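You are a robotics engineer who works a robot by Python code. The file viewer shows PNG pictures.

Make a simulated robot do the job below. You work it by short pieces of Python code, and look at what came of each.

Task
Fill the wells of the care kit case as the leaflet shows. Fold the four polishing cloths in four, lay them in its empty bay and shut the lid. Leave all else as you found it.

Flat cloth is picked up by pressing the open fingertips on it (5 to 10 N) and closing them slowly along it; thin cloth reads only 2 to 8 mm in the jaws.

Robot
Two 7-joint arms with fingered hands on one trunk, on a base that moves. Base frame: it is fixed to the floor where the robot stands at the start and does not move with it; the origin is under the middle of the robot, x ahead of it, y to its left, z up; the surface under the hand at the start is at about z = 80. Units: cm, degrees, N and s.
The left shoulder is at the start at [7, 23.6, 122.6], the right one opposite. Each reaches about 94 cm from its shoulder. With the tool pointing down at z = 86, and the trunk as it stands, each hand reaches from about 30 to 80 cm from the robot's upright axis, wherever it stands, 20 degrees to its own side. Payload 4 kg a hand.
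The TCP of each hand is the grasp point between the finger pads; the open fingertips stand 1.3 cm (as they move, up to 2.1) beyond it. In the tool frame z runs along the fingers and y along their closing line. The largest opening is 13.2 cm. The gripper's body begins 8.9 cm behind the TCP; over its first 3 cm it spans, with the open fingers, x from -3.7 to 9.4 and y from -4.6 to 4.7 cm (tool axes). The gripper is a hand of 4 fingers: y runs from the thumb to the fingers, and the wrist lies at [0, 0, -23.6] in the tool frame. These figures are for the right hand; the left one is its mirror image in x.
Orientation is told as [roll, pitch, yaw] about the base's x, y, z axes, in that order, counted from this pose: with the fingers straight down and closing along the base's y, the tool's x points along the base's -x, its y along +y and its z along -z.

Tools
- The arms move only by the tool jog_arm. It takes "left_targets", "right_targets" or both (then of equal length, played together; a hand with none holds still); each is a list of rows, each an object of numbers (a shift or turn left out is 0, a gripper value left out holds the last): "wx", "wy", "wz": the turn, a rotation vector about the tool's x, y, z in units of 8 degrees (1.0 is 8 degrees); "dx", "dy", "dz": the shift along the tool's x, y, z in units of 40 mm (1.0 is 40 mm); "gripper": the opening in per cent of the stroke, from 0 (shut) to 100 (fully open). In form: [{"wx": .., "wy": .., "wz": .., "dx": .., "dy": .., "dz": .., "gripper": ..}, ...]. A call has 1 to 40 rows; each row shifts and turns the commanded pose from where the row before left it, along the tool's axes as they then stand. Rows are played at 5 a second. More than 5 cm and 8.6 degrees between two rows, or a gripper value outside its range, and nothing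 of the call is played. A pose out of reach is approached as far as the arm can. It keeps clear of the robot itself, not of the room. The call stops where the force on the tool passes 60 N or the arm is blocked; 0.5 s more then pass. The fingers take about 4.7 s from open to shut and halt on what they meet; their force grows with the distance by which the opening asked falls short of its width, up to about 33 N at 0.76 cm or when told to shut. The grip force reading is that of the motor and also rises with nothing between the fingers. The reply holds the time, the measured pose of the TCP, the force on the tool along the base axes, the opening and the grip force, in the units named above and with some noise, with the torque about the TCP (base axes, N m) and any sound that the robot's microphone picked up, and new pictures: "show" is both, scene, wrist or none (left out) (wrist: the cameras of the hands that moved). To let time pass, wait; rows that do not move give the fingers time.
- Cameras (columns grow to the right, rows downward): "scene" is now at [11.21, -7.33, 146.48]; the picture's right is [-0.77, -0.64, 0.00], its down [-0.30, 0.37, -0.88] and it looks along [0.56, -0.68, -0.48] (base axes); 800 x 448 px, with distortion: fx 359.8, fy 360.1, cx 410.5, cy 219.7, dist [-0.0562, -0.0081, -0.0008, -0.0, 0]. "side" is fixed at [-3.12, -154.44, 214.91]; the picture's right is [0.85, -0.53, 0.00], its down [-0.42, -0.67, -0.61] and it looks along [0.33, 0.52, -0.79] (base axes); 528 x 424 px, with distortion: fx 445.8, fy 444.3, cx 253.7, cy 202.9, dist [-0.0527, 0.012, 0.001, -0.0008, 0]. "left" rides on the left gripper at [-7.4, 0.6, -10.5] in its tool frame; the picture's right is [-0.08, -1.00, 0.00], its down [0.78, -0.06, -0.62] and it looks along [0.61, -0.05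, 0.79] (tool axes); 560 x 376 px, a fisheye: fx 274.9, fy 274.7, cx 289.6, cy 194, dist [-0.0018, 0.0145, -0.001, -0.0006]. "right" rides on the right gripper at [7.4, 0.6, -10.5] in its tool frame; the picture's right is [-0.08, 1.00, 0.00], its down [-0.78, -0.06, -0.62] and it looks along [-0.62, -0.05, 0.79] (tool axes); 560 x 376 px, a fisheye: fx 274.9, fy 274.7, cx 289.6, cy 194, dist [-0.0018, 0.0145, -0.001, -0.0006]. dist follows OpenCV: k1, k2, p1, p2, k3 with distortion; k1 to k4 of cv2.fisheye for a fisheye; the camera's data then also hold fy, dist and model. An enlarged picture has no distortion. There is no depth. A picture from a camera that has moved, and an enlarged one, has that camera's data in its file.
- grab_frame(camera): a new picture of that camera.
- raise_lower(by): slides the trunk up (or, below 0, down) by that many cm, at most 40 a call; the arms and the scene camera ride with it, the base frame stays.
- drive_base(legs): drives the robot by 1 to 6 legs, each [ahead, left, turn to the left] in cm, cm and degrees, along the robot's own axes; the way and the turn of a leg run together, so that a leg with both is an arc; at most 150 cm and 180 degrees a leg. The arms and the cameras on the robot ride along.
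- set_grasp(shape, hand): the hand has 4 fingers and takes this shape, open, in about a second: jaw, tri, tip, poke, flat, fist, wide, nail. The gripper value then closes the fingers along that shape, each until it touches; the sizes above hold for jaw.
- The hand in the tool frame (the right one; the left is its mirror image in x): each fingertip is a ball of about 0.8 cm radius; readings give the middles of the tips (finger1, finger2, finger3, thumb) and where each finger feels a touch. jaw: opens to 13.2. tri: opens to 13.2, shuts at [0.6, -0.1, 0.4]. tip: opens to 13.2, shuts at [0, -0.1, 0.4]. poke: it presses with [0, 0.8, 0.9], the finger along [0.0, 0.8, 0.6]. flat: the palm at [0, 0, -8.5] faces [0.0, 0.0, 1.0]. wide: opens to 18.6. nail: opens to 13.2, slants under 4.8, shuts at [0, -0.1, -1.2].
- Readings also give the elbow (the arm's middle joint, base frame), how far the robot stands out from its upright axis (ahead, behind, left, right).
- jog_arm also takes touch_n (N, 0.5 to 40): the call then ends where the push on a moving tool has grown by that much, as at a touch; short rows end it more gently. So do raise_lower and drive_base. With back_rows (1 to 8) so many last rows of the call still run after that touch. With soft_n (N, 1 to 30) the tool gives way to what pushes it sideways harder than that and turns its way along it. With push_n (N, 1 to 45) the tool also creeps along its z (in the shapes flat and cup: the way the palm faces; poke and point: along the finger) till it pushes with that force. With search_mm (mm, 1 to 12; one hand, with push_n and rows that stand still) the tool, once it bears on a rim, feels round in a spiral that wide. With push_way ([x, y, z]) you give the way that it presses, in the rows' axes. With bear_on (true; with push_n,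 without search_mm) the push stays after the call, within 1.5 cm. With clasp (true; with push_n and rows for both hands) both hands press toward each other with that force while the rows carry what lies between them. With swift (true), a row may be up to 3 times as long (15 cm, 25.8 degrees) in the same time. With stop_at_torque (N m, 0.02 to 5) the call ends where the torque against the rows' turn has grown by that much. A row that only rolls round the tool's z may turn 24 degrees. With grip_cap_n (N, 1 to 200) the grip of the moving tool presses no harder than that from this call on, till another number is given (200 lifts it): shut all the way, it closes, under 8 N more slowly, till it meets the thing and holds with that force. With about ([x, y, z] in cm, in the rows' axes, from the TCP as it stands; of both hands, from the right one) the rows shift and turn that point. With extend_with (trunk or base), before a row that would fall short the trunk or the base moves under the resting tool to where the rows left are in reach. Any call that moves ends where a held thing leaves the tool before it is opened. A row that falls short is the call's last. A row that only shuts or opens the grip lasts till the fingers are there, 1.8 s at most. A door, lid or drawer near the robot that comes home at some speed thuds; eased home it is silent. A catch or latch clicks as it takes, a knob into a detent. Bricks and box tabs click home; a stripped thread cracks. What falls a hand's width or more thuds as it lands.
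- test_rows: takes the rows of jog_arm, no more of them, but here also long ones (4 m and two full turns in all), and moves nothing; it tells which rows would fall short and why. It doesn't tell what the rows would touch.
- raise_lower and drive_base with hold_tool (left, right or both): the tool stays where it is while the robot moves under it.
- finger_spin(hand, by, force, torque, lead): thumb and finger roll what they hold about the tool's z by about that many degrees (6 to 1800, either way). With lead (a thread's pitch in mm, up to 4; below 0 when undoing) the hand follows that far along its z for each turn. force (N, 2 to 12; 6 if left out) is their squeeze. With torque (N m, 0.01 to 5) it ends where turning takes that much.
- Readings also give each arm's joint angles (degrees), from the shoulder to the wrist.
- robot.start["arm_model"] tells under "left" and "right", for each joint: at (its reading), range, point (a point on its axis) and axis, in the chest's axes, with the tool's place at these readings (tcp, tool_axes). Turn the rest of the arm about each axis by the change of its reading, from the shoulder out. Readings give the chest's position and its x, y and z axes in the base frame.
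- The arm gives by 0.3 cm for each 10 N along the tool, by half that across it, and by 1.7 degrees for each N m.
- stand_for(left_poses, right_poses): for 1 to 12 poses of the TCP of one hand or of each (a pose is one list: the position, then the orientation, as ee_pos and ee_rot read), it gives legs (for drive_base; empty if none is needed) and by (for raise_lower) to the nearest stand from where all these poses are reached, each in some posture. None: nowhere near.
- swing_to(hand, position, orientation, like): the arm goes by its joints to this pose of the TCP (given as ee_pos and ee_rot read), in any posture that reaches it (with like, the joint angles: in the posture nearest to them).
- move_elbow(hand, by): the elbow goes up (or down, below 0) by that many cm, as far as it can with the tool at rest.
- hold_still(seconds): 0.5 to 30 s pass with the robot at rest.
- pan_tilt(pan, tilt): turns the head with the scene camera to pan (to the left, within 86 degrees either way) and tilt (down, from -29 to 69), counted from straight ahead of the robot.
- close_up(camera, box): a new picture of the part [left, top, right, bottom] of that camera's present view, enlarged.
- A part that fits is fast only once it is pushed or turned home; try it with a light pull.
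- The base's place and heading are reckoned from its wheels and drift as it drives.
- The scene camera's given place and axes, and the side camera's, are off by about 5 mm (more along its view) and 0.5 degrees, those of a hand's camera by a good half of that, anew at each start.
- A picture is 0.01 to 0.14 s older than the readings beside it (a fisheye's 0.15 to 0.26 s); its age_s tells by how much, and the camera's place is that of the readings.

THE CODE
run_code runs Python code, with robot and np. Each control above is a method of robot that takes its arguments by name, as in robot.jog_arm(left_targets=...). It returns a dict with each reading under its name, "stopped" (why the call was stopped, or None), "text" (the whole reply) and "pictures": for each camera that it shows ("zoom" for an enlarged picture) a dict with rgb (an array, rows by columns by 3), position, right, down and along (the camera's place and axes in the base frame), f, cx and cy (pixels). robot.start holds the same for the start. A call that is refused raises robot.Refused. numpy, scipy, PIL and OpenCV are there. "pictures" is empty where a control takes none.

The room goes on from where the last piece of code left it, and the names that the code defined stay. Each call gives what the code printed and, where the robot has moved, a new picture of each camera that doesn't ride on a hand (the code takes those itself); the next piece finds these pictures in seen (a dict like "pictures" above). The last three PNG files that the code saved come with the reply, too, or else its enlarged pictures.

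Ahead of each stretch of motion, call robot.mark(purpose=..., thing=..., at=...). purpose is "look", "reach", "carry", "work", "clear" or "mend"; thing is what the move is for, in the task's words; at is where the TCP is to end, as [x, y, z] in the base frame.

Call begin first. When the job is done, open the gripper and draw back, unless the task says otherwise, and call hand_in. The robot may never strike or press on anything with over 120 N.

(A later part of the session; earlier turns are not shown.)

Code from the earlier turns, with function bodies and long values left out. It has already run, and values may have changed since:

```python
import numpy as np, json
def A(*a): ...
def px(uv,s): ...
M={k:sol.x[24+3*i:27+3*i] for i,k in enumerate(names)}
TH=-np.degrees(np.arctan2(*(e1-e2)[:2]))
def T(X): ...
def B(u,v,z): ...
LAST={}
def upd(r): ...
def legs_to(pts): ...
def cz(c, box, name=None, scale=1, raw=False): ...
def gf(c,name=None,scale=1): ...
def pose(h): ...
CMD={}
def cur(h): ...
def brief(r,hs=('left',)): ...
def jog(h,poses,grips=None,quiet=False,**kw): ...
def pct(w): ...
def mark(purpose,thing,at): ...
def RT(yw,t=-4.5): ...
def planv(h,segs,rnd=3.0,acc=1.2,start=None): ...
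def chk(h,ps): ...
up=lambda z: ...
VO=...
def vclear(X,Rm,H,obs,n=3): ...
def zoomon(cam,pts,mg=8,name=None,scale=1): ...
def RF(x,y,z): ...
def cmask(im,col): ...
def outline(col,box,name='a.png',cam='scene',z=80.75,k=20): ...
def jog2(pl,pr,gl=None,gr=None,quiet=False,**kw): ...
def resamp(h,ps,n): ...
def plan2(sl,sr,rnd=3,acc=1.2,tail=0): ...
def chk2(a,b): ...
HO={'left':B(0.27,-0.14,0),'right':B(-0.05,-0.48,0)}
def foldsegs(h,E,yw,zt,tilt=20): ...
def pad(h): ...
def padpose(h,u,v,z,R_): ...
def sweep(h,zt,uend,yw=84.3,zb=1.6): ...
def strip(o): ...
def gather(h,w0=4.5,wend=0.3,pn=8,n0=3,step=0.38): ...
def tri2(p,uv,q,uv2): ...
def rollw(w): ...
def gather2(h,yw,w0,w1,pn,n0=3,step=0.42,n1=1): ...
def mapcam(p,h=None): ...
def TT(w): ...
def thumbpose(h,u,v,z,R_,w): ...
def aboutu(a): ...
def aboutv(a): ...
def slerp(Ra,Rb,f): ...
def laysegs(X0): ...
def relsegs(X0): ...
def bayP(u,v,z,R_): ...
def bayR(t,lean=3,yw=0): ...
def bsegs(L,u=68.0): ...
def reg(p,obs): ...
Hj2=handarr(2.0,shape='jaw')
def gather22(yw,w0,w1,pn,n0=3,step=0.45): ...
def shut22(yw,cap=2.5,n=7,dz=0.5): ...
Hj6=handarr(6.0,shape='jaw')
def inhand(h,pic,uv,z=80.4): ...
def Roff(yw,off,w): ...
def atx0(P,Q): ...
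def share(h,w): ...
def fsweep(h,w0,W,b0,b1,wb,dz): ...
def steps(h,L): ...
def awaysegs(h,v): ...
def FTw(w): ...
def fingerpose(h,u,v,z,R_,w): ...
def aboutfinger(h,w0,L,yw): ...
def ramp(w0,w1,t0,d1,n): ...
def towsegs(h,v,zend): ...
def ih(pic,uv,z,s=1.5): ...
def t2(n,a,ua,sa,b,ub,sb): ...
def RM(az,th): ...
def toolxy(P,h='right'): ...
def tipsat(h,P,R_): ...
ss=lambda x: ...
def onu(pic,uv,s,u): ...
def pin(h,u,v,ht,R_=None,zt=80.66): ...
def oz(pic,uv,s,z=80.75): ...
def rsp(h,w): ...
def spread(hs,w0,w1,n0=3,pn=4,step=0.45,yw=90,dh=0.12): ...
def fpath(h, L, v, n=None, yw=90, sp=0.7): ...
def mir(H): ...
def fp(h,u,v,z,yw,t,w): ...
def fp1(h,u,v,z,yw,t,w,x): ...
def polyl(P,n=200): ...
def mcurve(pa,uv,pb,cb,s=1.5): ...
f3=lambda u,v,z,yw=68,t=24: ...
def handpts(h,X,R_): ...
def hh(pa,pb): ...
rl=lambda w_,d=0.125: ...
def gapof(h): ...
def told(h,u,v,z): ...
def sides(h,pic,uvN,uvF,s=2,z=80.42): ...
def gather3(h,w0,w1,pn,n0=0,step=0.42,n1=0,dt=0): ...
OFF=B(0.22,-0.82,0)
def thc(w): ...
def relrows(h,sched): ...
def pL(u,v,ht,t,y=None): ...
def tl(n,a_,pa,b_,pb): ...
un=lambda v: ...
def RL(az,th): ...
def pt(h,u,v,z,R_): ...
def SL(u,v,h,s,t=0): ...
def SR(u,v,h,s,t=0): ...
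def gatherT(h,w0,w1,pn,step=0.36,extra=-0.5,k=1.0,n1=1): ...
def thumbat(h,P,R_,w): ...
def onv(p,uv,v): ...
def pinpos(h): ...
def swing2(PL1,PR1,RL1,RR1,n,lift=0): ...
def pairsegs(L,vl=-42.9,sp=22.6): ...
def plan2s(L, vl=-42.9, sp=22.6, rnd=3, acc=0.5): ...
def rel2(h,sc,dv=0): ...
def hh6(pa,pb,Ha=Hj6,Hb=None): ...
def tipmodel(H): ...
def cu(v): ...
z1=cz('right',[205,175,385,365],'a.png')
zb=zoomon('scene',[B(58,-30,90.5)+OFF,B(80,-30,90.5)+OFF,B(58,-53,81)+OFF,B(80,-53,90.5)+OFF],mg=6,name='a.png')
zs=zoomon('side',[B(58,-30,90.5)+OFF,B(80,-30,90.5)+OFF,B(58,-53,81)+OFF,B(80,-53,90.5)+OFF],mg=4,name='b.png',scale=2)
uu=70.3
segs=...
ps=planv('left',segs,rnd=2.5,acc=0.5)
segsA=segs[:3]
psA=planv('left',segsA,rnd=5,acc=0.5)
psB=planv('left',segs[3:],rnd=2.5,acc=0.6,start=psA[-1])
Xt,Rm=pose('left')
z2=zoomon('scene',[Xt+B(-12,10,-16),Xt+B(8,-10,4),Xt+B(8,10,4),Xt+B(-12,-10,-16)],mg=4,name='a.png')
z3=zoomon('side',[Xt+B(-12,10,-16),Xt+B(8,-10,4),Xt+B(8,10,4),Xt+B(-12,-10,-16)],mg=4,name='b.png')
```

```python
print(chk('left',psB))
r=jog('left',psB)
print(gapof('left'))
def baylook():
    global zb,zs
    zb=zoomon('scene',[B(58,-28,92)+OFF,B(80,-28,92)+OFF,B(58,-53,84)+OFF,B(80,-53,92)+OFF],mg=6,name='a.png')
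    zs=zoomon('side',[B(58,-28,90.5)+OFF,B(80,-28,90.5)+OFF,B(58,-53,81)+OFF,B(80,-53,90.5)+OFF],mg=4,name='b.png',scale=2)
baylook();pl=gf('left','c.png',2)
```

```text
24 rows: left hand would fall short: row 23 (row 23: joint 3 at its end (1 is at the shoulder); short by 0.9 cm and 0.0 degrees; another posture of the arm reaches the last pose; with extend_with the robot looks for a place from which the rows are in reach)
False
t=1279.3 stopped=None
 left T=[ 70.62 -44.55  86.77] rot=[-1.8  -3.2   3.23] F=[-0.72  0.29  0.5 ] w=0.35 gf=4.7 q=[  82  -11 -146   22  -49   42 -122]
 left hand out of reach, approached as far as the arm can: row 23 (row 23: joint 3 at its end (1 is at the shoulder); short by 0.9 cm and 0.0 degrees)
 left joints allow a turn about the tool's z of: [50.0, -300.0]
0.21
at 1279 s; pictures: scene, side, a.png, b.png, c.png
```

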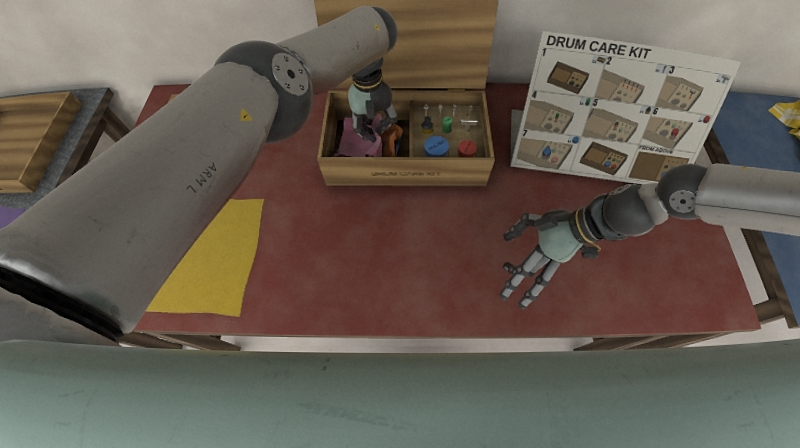

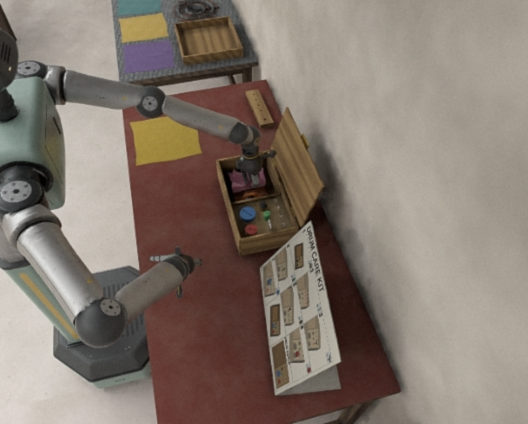

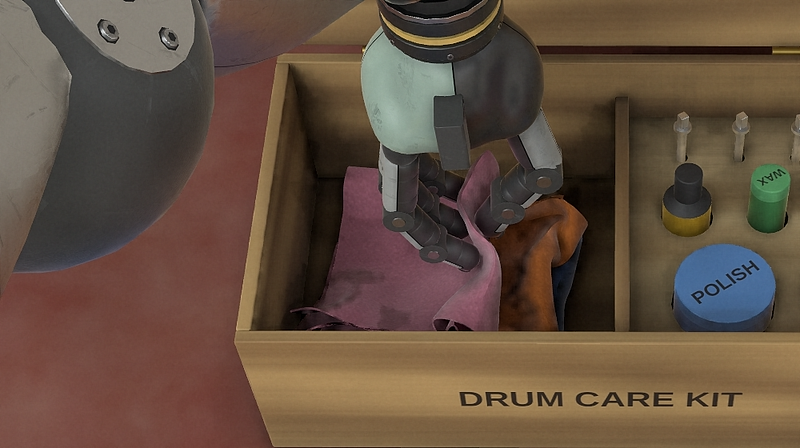

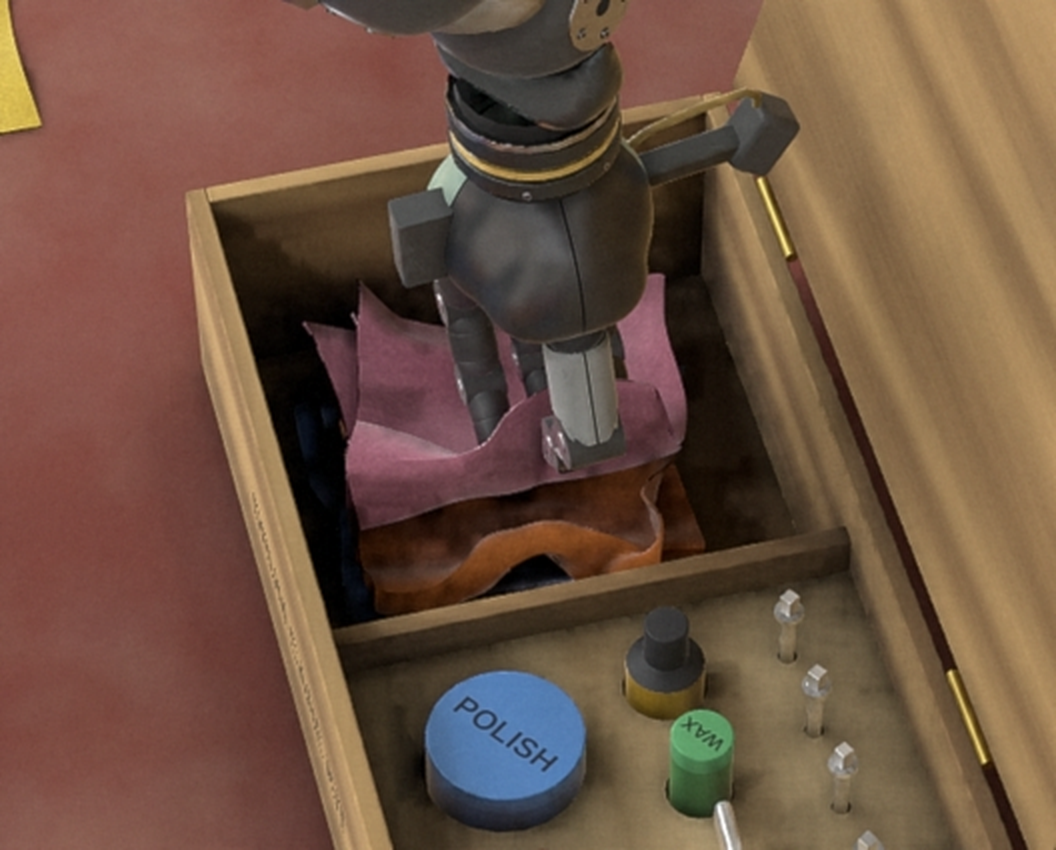

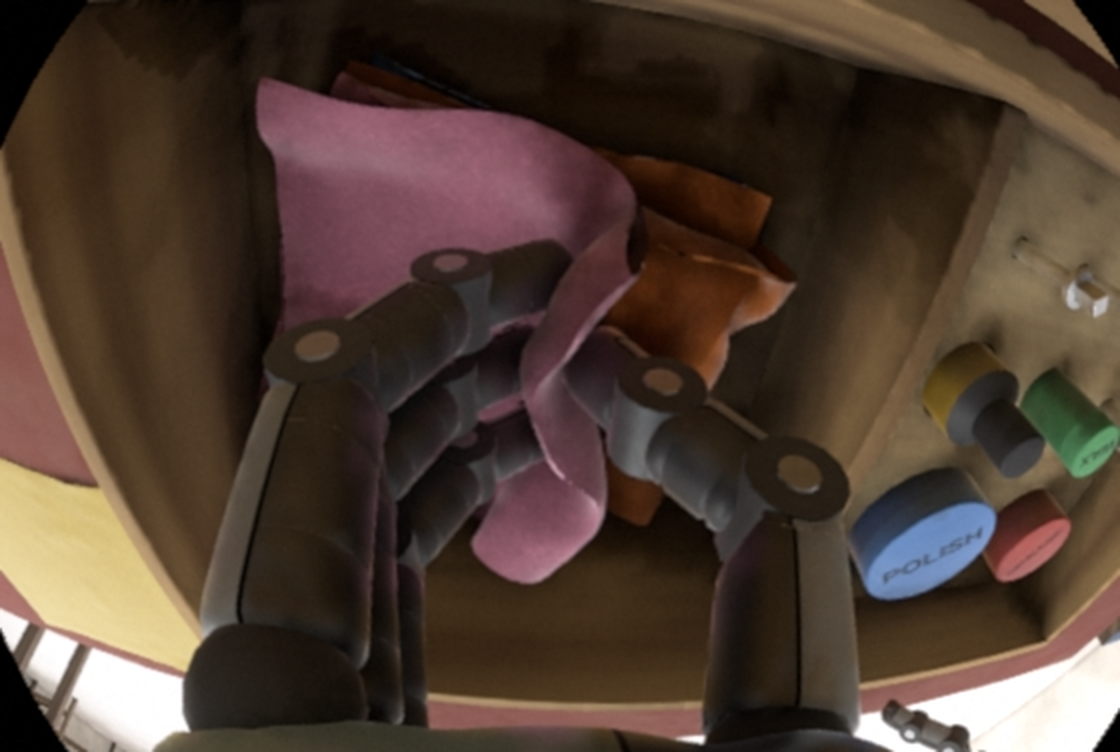

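```python
z1=cz('scene',[330,112,400,165],'a.png')
z2=cz('side',[224,160,274,200],'b.png',2)
z3=cz('left',[180,150,380,320],'c.png',1)
Xt,Rm=pose('left');print(T(Xt-OFF-HO['left']),[T(Xt+Rm@A(*t)-OFF-HO['left']) for t in LAST['left_fingertips']])
print(LAST['trunk travel left (down, up)'])
```

```text
[ 70.13 -43.59  86.77] [array([ 72.38, -42.71,  86.49]), array([ 70.1 , -42.56,  86.25]), array([ 67.8 , -43.03,  86.24]), array([ 70.16, -44.33,  86.63])]
[-81.5, 12.5]
at 1279 s; pictures: a.png, b.png, c.png
```

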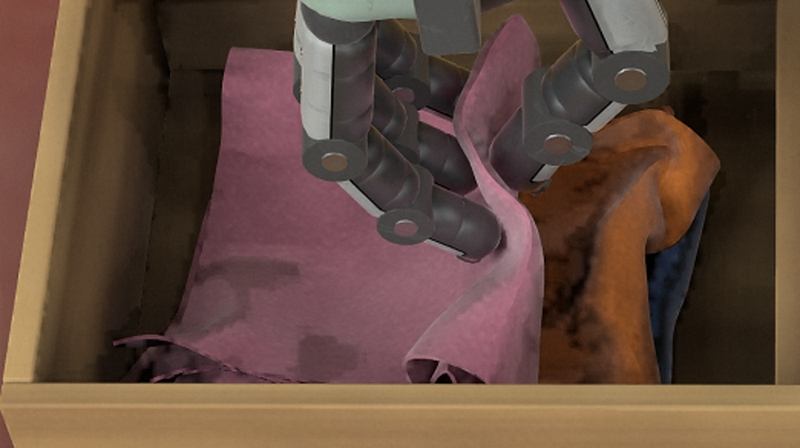

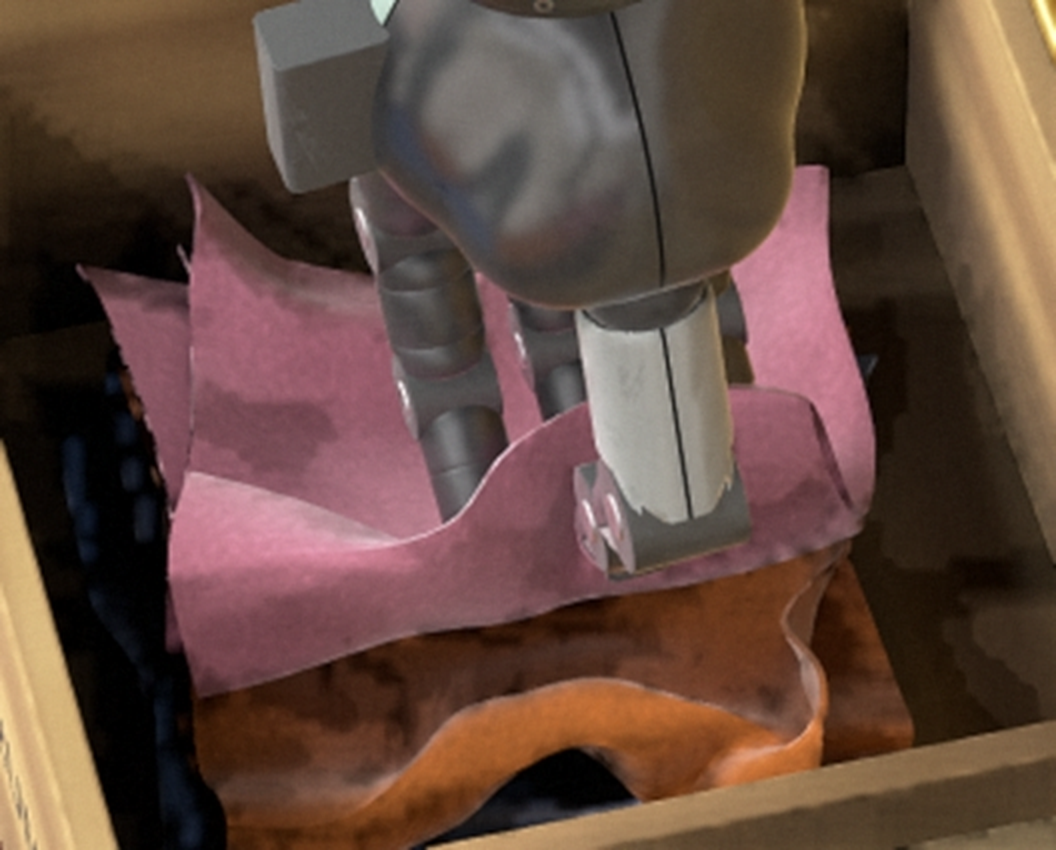

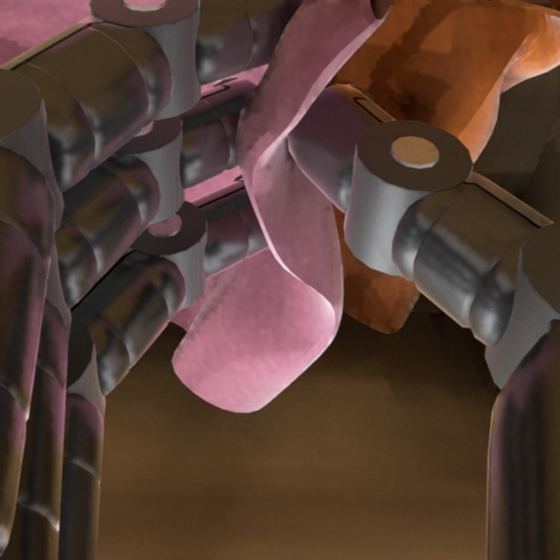

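```python
def bp(u,v,z,t,ln,y): R_=bayR(t,ln,y);return (bayP(u,v,z,R_),R_)
CMD.pop('left',None)
for L in [(70,-45.8,86.6,2,8,12),(70,-45.8,86.6,4,8,12),(70,-45.8,86.6,6,6,12),(70,-45.8,86.6,2,10,12)]:
    X,R_=bp(*L);ps=planv('left',[(X,R_,0.8)],acc=0.5);print(L,len(ps),chk('left',ps),vclear(X-OFF-HO['left']+up(.35),R_,Hj2,VO,2))
for L in [(67,-46,86.3,14,6,8),(66,-46.8,86.6,20,5,4),(66,-47.5,88.3,22,5,3),(66,-47,91.5,16,3,3)]:
    X,R_=bp(*L);print(L,vclear(X-OFF-HO['left']+up(.35),R_,Hj2,VO,3),[T(X+R_@A(*t)-OFF-HO['left']).round(1) for t in [(0,1.9,0.5),(0,-2.0,0.4)]])
```

```text
(70, -45.8, 86.6, 2, 8, 12) 8 True [(1.61, 'tDIP', 'div'), (2.98, 'tDIP', 'plate')]
(70, -45.8, 86.6, 4, 8, 12) 9 True [(1.72, 'tDIP', 'div'), (3.09, 'tDIP', 'plate')]
(70, -45.8, 86.6, 6, 6, 12) 9 True [(1.8, 'tDIP', 'div'), (2.94, 'cam', 'lid')]
(70, -45.8, 86.6, 2, 10, 12) 9 True [(1.61, 'tDIP', 'div'), (2.97, 'tDIP', 'plate')]
(67, -46, 86.3, 14, 6, 8) [(1.91, 'tDIP', 'div'), (2.94, 'sidePIP', 'front'), (3.22, 'tnail', 'plate')] [array([ 66.8, -44.2,  85.5]), array([ 67.2, -47.9,  86.6])]
(66, -46.8, 86.6, 20, 5, 4) [(1.6, 'tnail', 'div'), (2.42, 'sidePIP', 'front'), (2.43, 'tnail', 'plate')] [array([ 65.9, -45. ,  85.6]), array([ 66.1, -48.6,  87. ])]
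(66, -47.5, 88.3, 22, 5, 3) [(1.02, 'tnail', 'div'), (2.59, 'sidePIP', 'front'), (2.72, 'tnail', 'plate')] [array([ 66. , -45.7,  87.2]), array([ 66. , -49.3,  88.8])]
(66, -47, 91.5, 16, 3, 3) [(3.14, 'sideDIP', 'front'), (3.62, 'tnail', 'div'), (5.47, 'tnail', 'plate')] [array([ 65.9, -45.2,  90.6]), array([ 66.1, -48.9,  91.8])]
at 1279 s; pictures: scene, side
```

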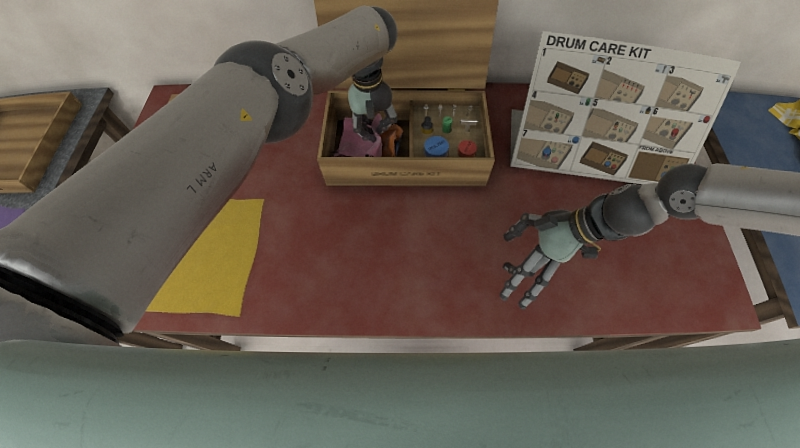

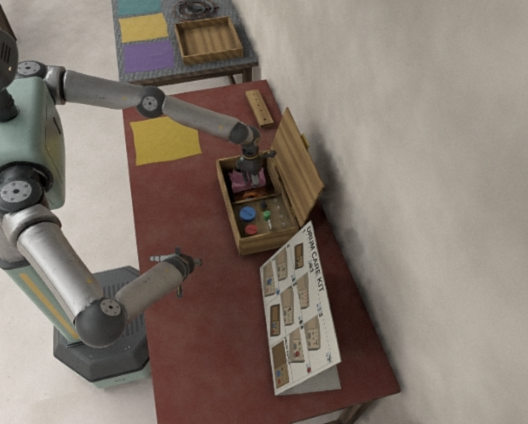

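```python
X,R_=bp(70.2,-45.1,86.3,2,7,13);ps=planv('left',[(X,R_,0.8)],acc=0.5)
if chk('left',ps):
    mark('carry','pink polishing cloth',X);r=jog('left',ps);print(gapof('left'))
z1=cz('scene',[330,112,400,165],'a.png')
z2=cz('side',[224,160,274,200],'b.png',2)
pl=gf('left','c.png',2)
```

```text
t=1281.4 stopped=None
 left T=[ 70.61 -46.07  86.45] rot=[-3.3  -7.   13.13] F=[-0.53  0.36  0.5 ] w=0.35 gf=4.8 q=[  83   -7 -131   30  -53   25 -116]
 left joints allow a turn about the tool's z of: [70.0, -300.0]
0.21
at 1282 s; pictures: scene, side, a.png, b.png, c.png
```

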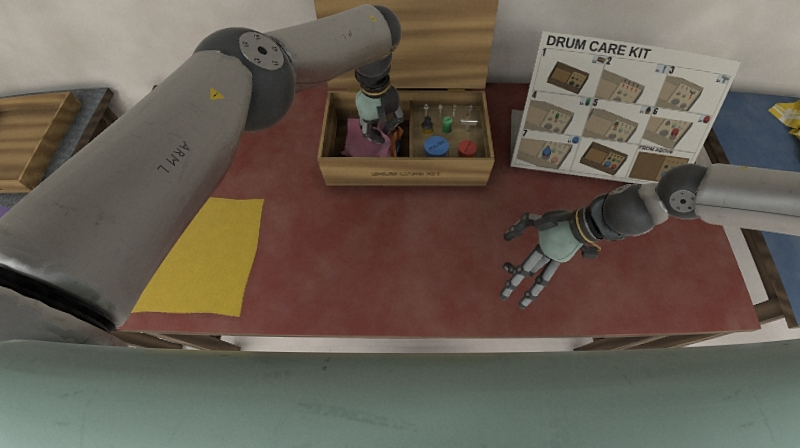

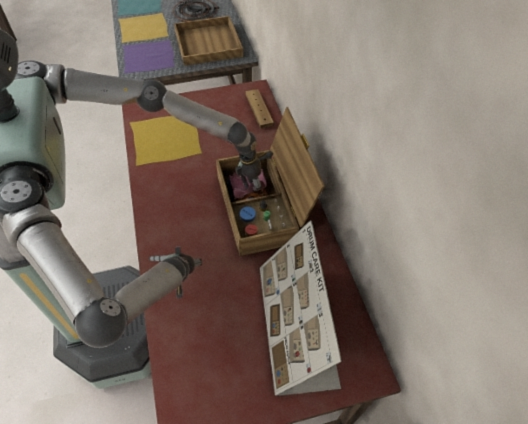

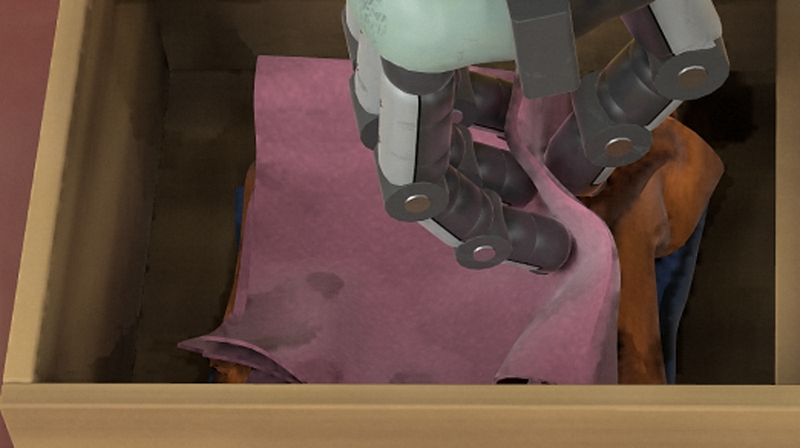

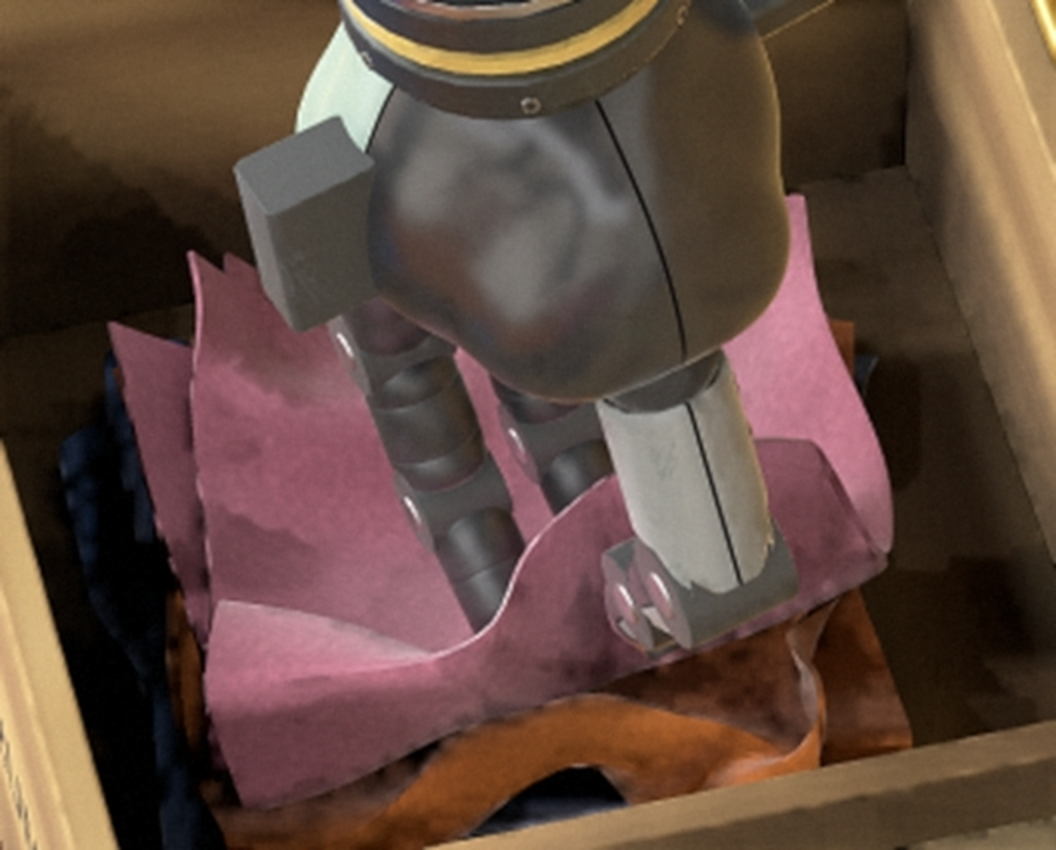

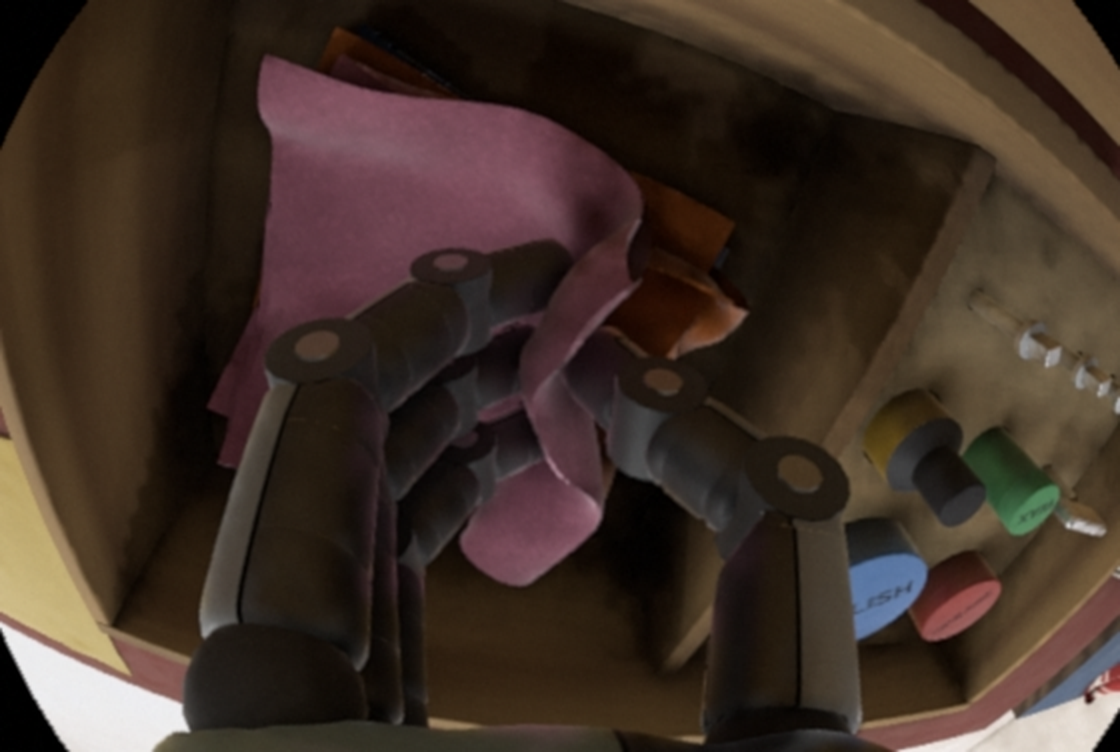

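```python
def fp(u,v,z,t,ln,y,w=1.5):
    R_=bayR(t,ln,y);return (told('left',u,v,z-0.35)-R_@A(0,(w+1.75)/2,0.5),R_)
Xt,Rm=pose('left');print([T(Xt+Rm@A(*t)-OFF-HO['left']+up(.35)).round(1) for t in LAST['left_fingertips']])
Ls=[((69.9,-44.2,86.3,10,6,11),1.0),((67.0,-44.3,86.2,20,4,8),1.0),((66.0,-45.3,86.5,25,3,6),0.9),((66.0,-46.5,87.8,27,3,5),1.0),((66.2,-46.3,91,22,3,4),1.8),((64,-43,98,6,3,3),2.4)]
segs=[fp(*L)+(s,) for L,s in Ls]
for (X,R_,s),(L,_) in zip(segs,Ls): print(L,vclear(X-OFF-HO['left']+up(.35),R_,Hj2,VO,3))
ps=planv('left',segs,rnd=1.2,acc=0.6);print(len(ps),chk('left',ps),min(vclear(X-OFF-HO['left']+up(.35),R_,Hj2,VO,1)[0] for X,R_ in ps))
```

```text
[array([ 72.2, -43.9,  86.7]), array([ 70. , -44.1,  86.3]), array([ 67.8, -45. ,  86.1]), array([ 70.3, -45.8,  86.7])]
(69.9, -44.2, 86.3, 10, 6, 11) [(2.0, 'tDIP', 'div'), (2.89, 'cam', 'lid'), (3.49, 'tl1', 'plate')]
(67.0, -44.3, 86.2, 20, 4, 8) [(2.6, 'tDIP', 'div'), (3.22, 'sidePIP', 'front'), (3.45, 'tnail', 'plate')]
(66.0, -45.3, 86.5, 25, 3, 6) [(1.66, 'tnail', 'div'), (2.44, 'sidePIP', 'front'), (2.73, 'tnail', 'plate')]
(66.0, -46.5, 87.8, 27, 3, 5) [(1.03, 'tnail', 'div'), (2.53, 'sidePIP', 'front'), (2.88, 'tnail', 'plate')]
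(66.2, -46.3, 91, 22, 3, 4) [(3.31, 'sideDIP', 'front'), (3.76, 'tnail', 'div'), (5.57, 'tnail', 'plate')]
(64, -43, 98, 6, 3, 3) [(6.79, 'sidenail', 'front'), (10.29, 'tnail', 'div'), (11.03, 'cam', 'lid')]
24 True (1.06, 'tnail', 'div')
at 1282 s; pictures: scene, side
```

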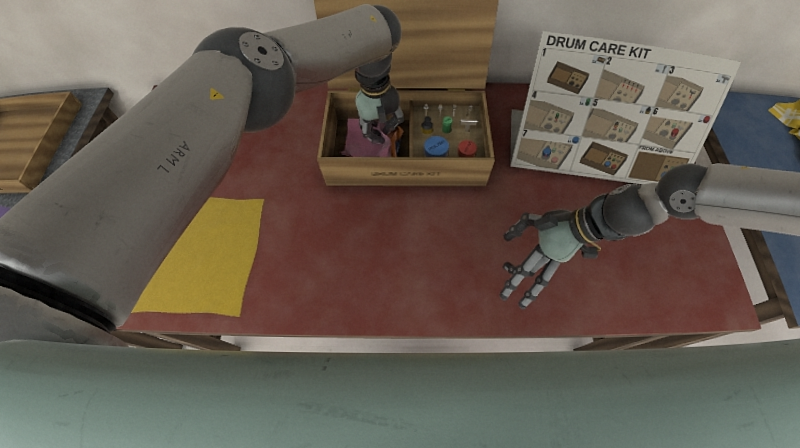

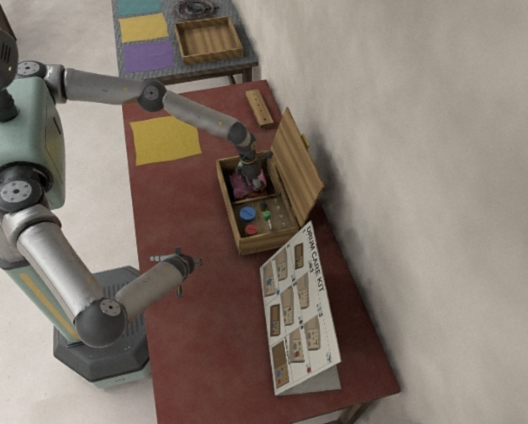

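```python
Ls=[((69.9,-44.0,86.3,9,6,11),0.7),((67.0,-44.3,86.2,20,4,8),1.0),((66.0,-45.3,86.5,25,3,6),0.9),((66.0,-46.4,87.8,27,3,5),1.0),((66.2,-46.2,91.5,22,3,4),1.6)]
segs=[fp(*L,w=1.9)+(s,) for L,s in Ls]
ps=[cur('left')]*2+planv('left',segs,rnd=1.2,acc=0.5)
if chk('left',ps):
    mark('clear','pink polishing cloth',ps[-1][0])
    r=jog('left',ps,[pct(1.9)]+[None]*(len(ps)-1),grip_cap_n=200)
z1=cz('scene',[330,105,410,165],'a.png')
z2=cz('side',[224,160,274,200],'b.png',2)
pl=gf('left','c.png',2)
```

```text
t=1287.3 stopped=None
 left T=[ 66.66 -48.64  92.28] rot=[-22.2   -3.2    3.93] F=[-0.63  0.33  0.4 ] w=1.98 gf=0.1 q=[  90   15 -117   62  -45   22 -121]
 left joints allow a turn about the tool's z of: [70.0, -340.0]
at 1287 s; pictures: scene, side, a.png, b.png, c.png
```

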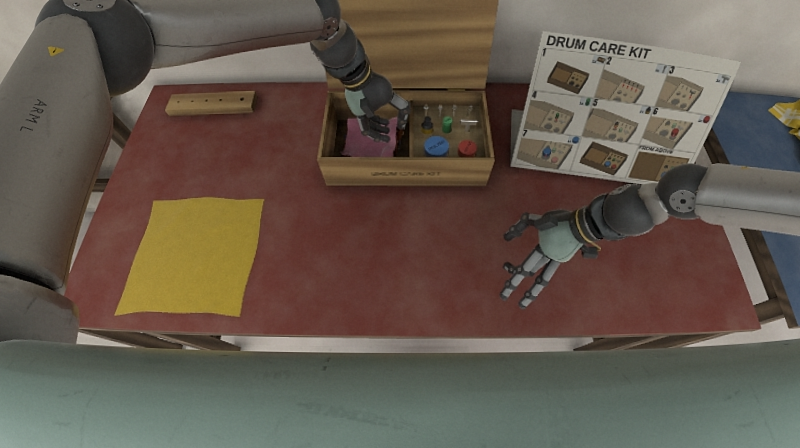

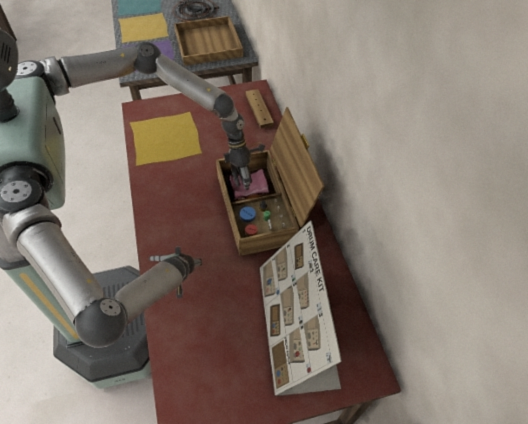

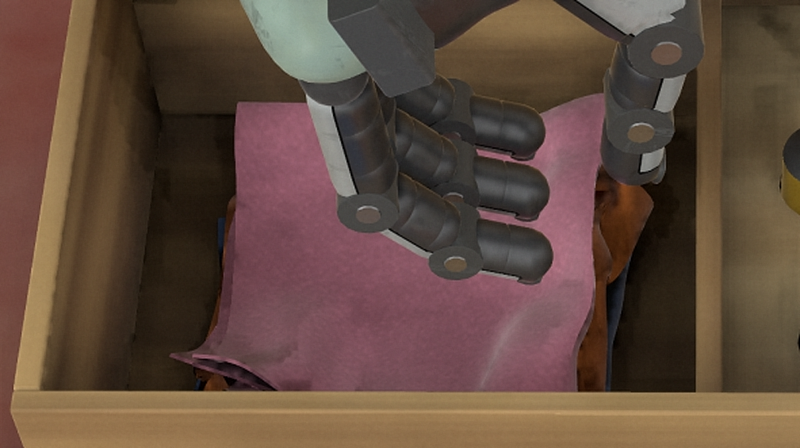

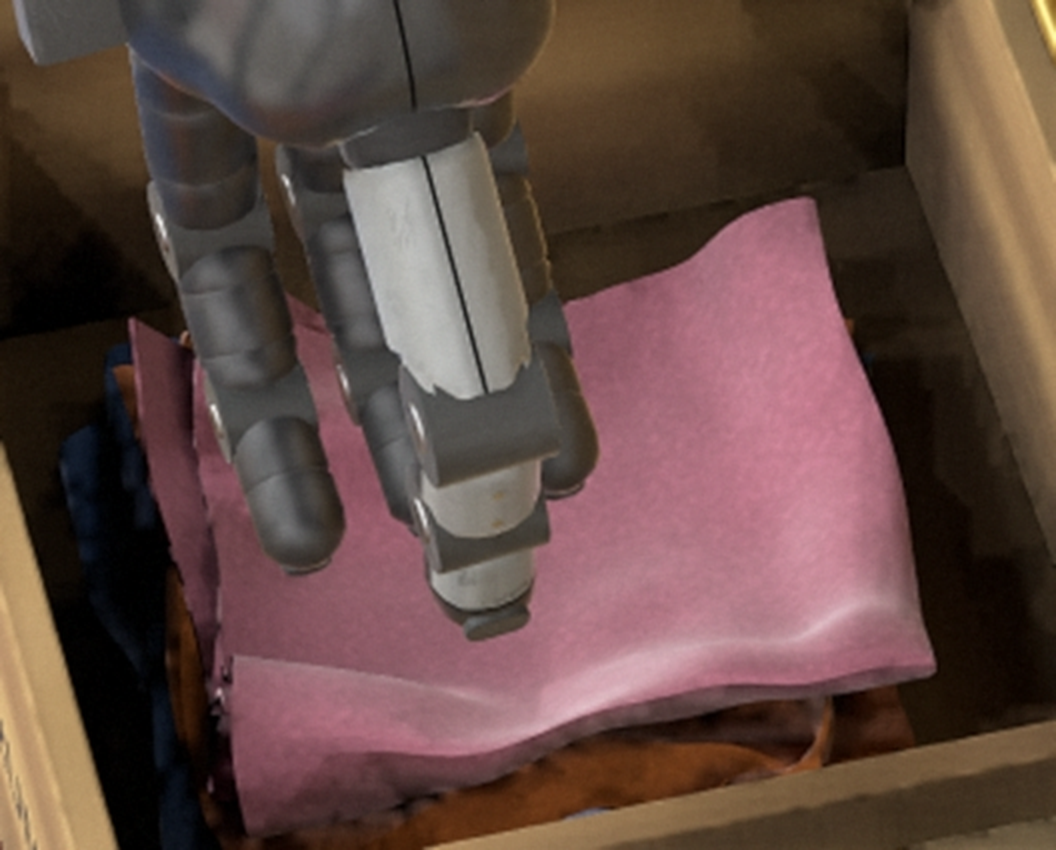

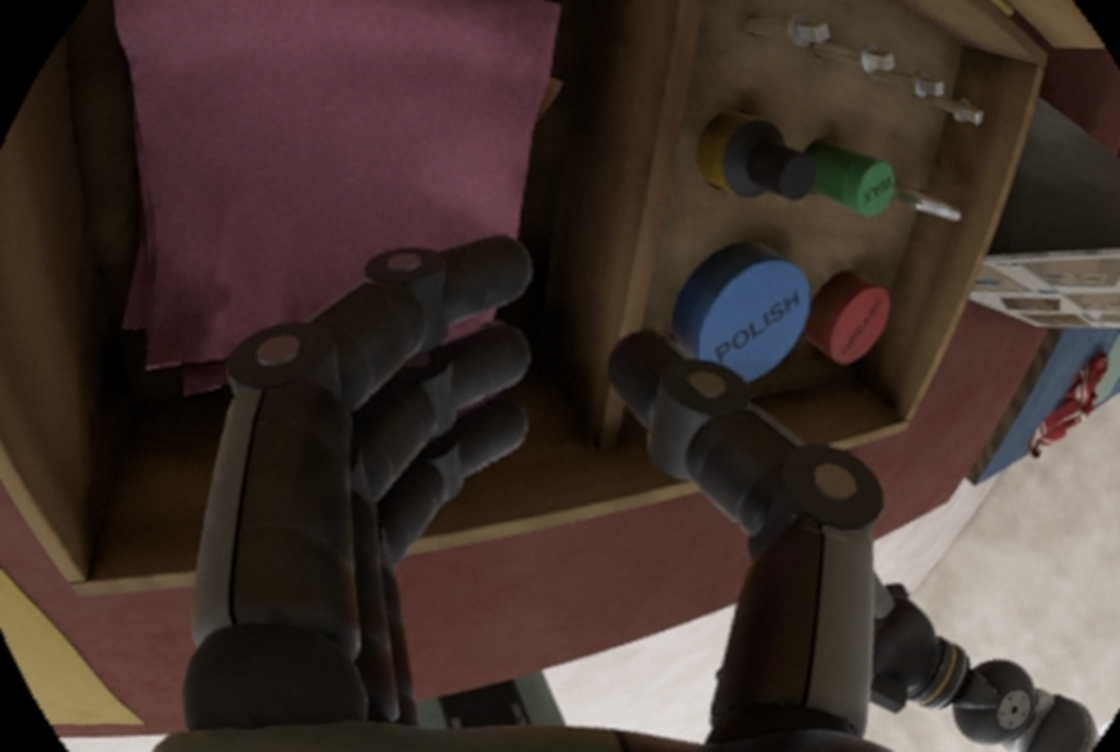

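```python
print(LAST['robot x, y, heading'],T(A(*LAST['robot x, y, heading'][:2],0)))
print({k:np.round(v,1) for k,v in M.items() if 'FL' in k or 'BL' in k})
```

```text
[-16.14, -49.54, -17.5] [ -0.38 -52.1    0.  ]
{'FL top': array([ 46.6, -47.9,  90.5]), 'BL top': array([ 66.4, -54.1,  90.5]), 'o FL': array([ 36.2, -66.4,  80.6]), 'FL bot': array([ 46.5, -47.8,  80.7]), 'rack FL': array([ 82.4, -10.3,  82.9]), 'rack BL': array([ 88.2, -11.9,  82.8]), 'b FL': array([ 46.1, -38.1,  80.7])}
at 1287 s; pictures: none, as the robot has not moved
```

```python
YV=-15.0   # stand for yellow
PLr=RF(41.3,21.9,87.5);PRr=RF(41.3,0.8,87.5)
sl=[(told('left',63,-42,98),bayR(8,3,8),2.2),(told('left',50,-34,98),RT(55,0),3.0),(PLr,RT(90,0),2.6)]
sr=[(RF(40.5,-10,90),RT(88,0),2.0),(PRr,RT(90,0),2.0)]
CMD.pop('right',None)
a,b=plan2(sl,sr,rnd=5,acc=0.8);print(len(a),chk('left',a),chk('right',b))
print(min(vclear(X-OFF-HO['left']+up(.35),R_,Hj6,VO,1)[0] for X,R_ in a),min(hh6(p,q,Hj6,Hj6)[0] for p,q in zip(a,b)))
print([hh6(p,q,Hj6,Hj6) for p,q in list(zip(a,b))[::4]])
```

```text
23 True True
(3.0, 'sidetip', 'front') 6.99
[(28.54, 'tPIP', 'cam'), (25.7, 'tPIP', 'cam'), (22.25, 'tPIP', 'cam'), (17.09, 'wrist', 'cam'), (11.69, 'wrist', 'cam'), (7.57, 'wrist', 'cam')]
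at 1287 s; pictures: scene, side
```

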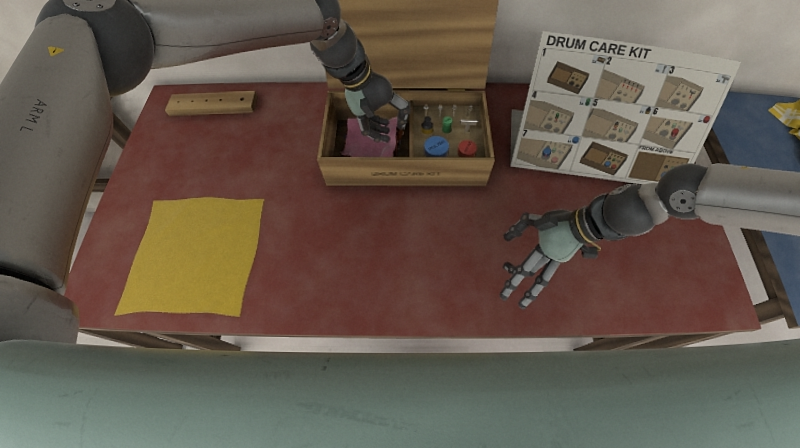

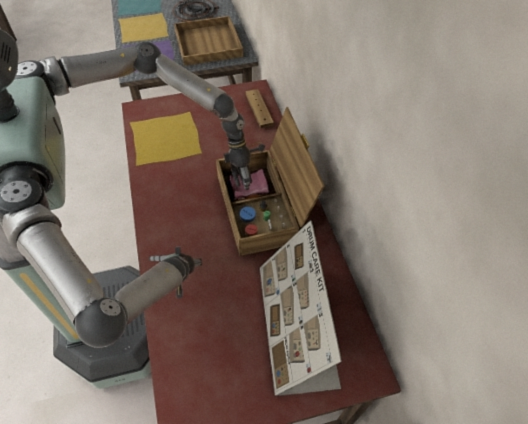

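```python
mark('reach','yellow polishing cloth',told('right',41.3,-14.2,82))
upd(robot.set_grasp(shape='jaw',hand='right'));CMD.pop('right',None)
a,b=plan2(sl,sr,rnd=5,acc=0.8);n=len(a)
gl=[None]*6+[pct(3.5)]+[None]*(n-7);gr=[pct(3.5)]+[None]*(n-1)
mark('reach','yellow polishing cloth',told('left',41.1,6.9,82))
r=jog2(a,b,gl,gr,grip_cap_n=200)
baylook()
pb0=zb;ps0=zs
```

```text
t=1294.0 stopped=None
 left T=[ 40.86 -30.12  87.5 ] rot=[ 0.1   0.2  89.93] F=[-0.79 -0.15  0.8 ] w=3.55 gf=0.0 q=[  88   46 -117  117  -65  -14  -22]
 right T=[ 40.87 -51.25  87.52] rot=[-0.3   0.3  90.23] F=[ 0.16  0.16 -0.4 ] w=3.42 gf=0.1 q=[  88    6 -115  100  -66   -7    4]
 left joints allow a turn about the tool's z of: [150.0, -190.0]
 right joints allow a turn about the tool's z of: [170.0, -190.0]
at 1294 s; pictures: scene, side, a.png, b.png
```

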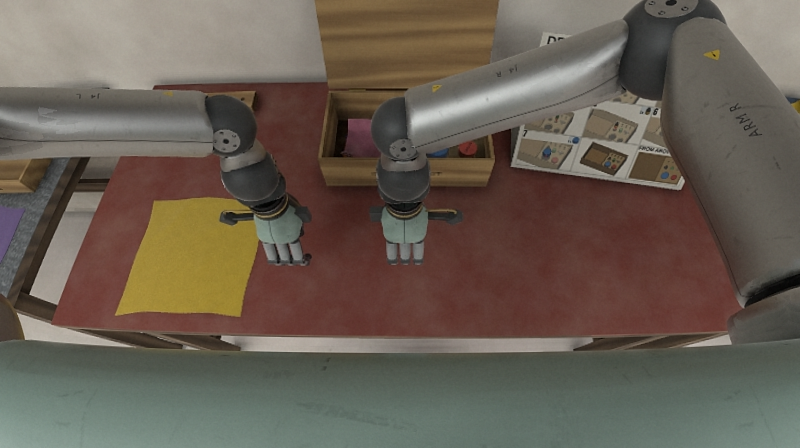

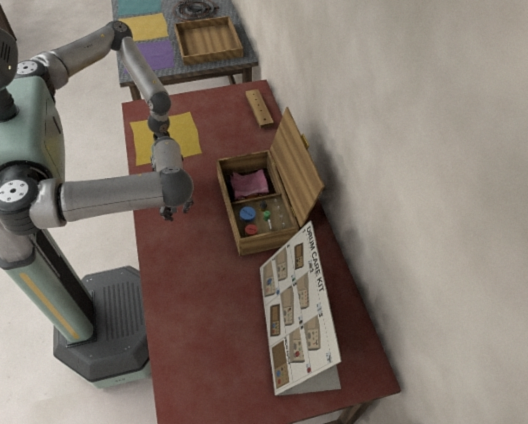

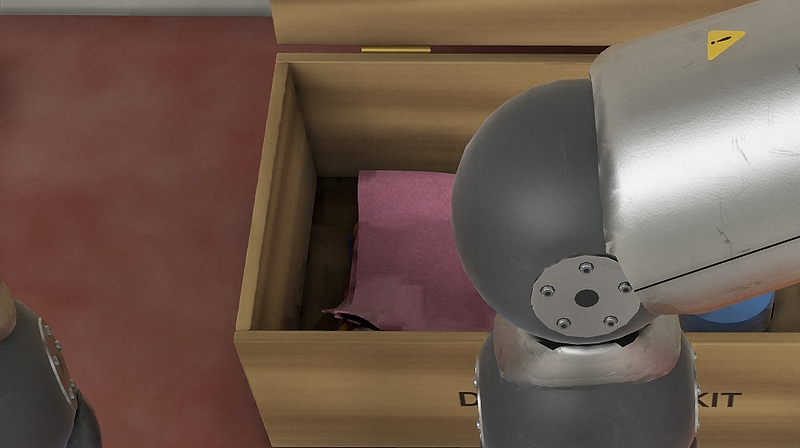

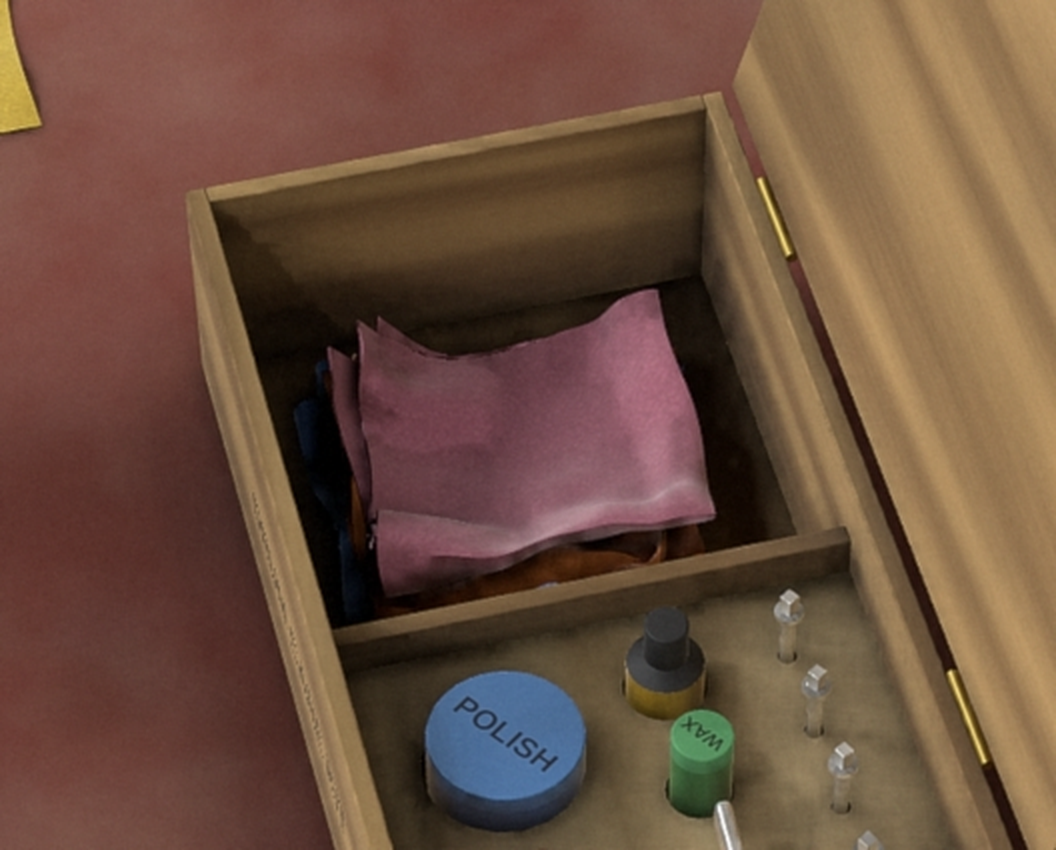

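```python
tgp=B(-0.15,YV+0.4,0);legs=legs_to([(tgp[0],tgp[1],TH)]);print(legs)
r=upd(robot.drive_base(legs=legs));CMD.clear();brief(r,('left','right'));print(LAST['robot x, y, heading'])
p=gf('scene','a.png',2)
pl=gf('left','b.png',2);pr=gf('right','c.png',2)
```

```text
[[0.27020519551423133, 37.5012475534261, -0.13026041942643474]]
t=1296.3 stopped=None
 left T=[41.18  7.83 87.5 ] rot=[ 0.1   0.3  89.93] F=[-0.82  0.26  0.6 ] w=3.55 gf=0.0 q=[  88   46 -117  117  -65  -14  -22]
 right T=[ 41.17 -13.3   87.49] rot=[-0.3   0.2  90.23] F=[ 0.35  0.22 -0.2 ] w=3.42 gf=0.2 q=[  88    6 -115  101  -66   -7    3]
[-4.39, -14.12, -17.5]
at 1296 s; pictures: scene, side, a.png, b.png, c.png
```

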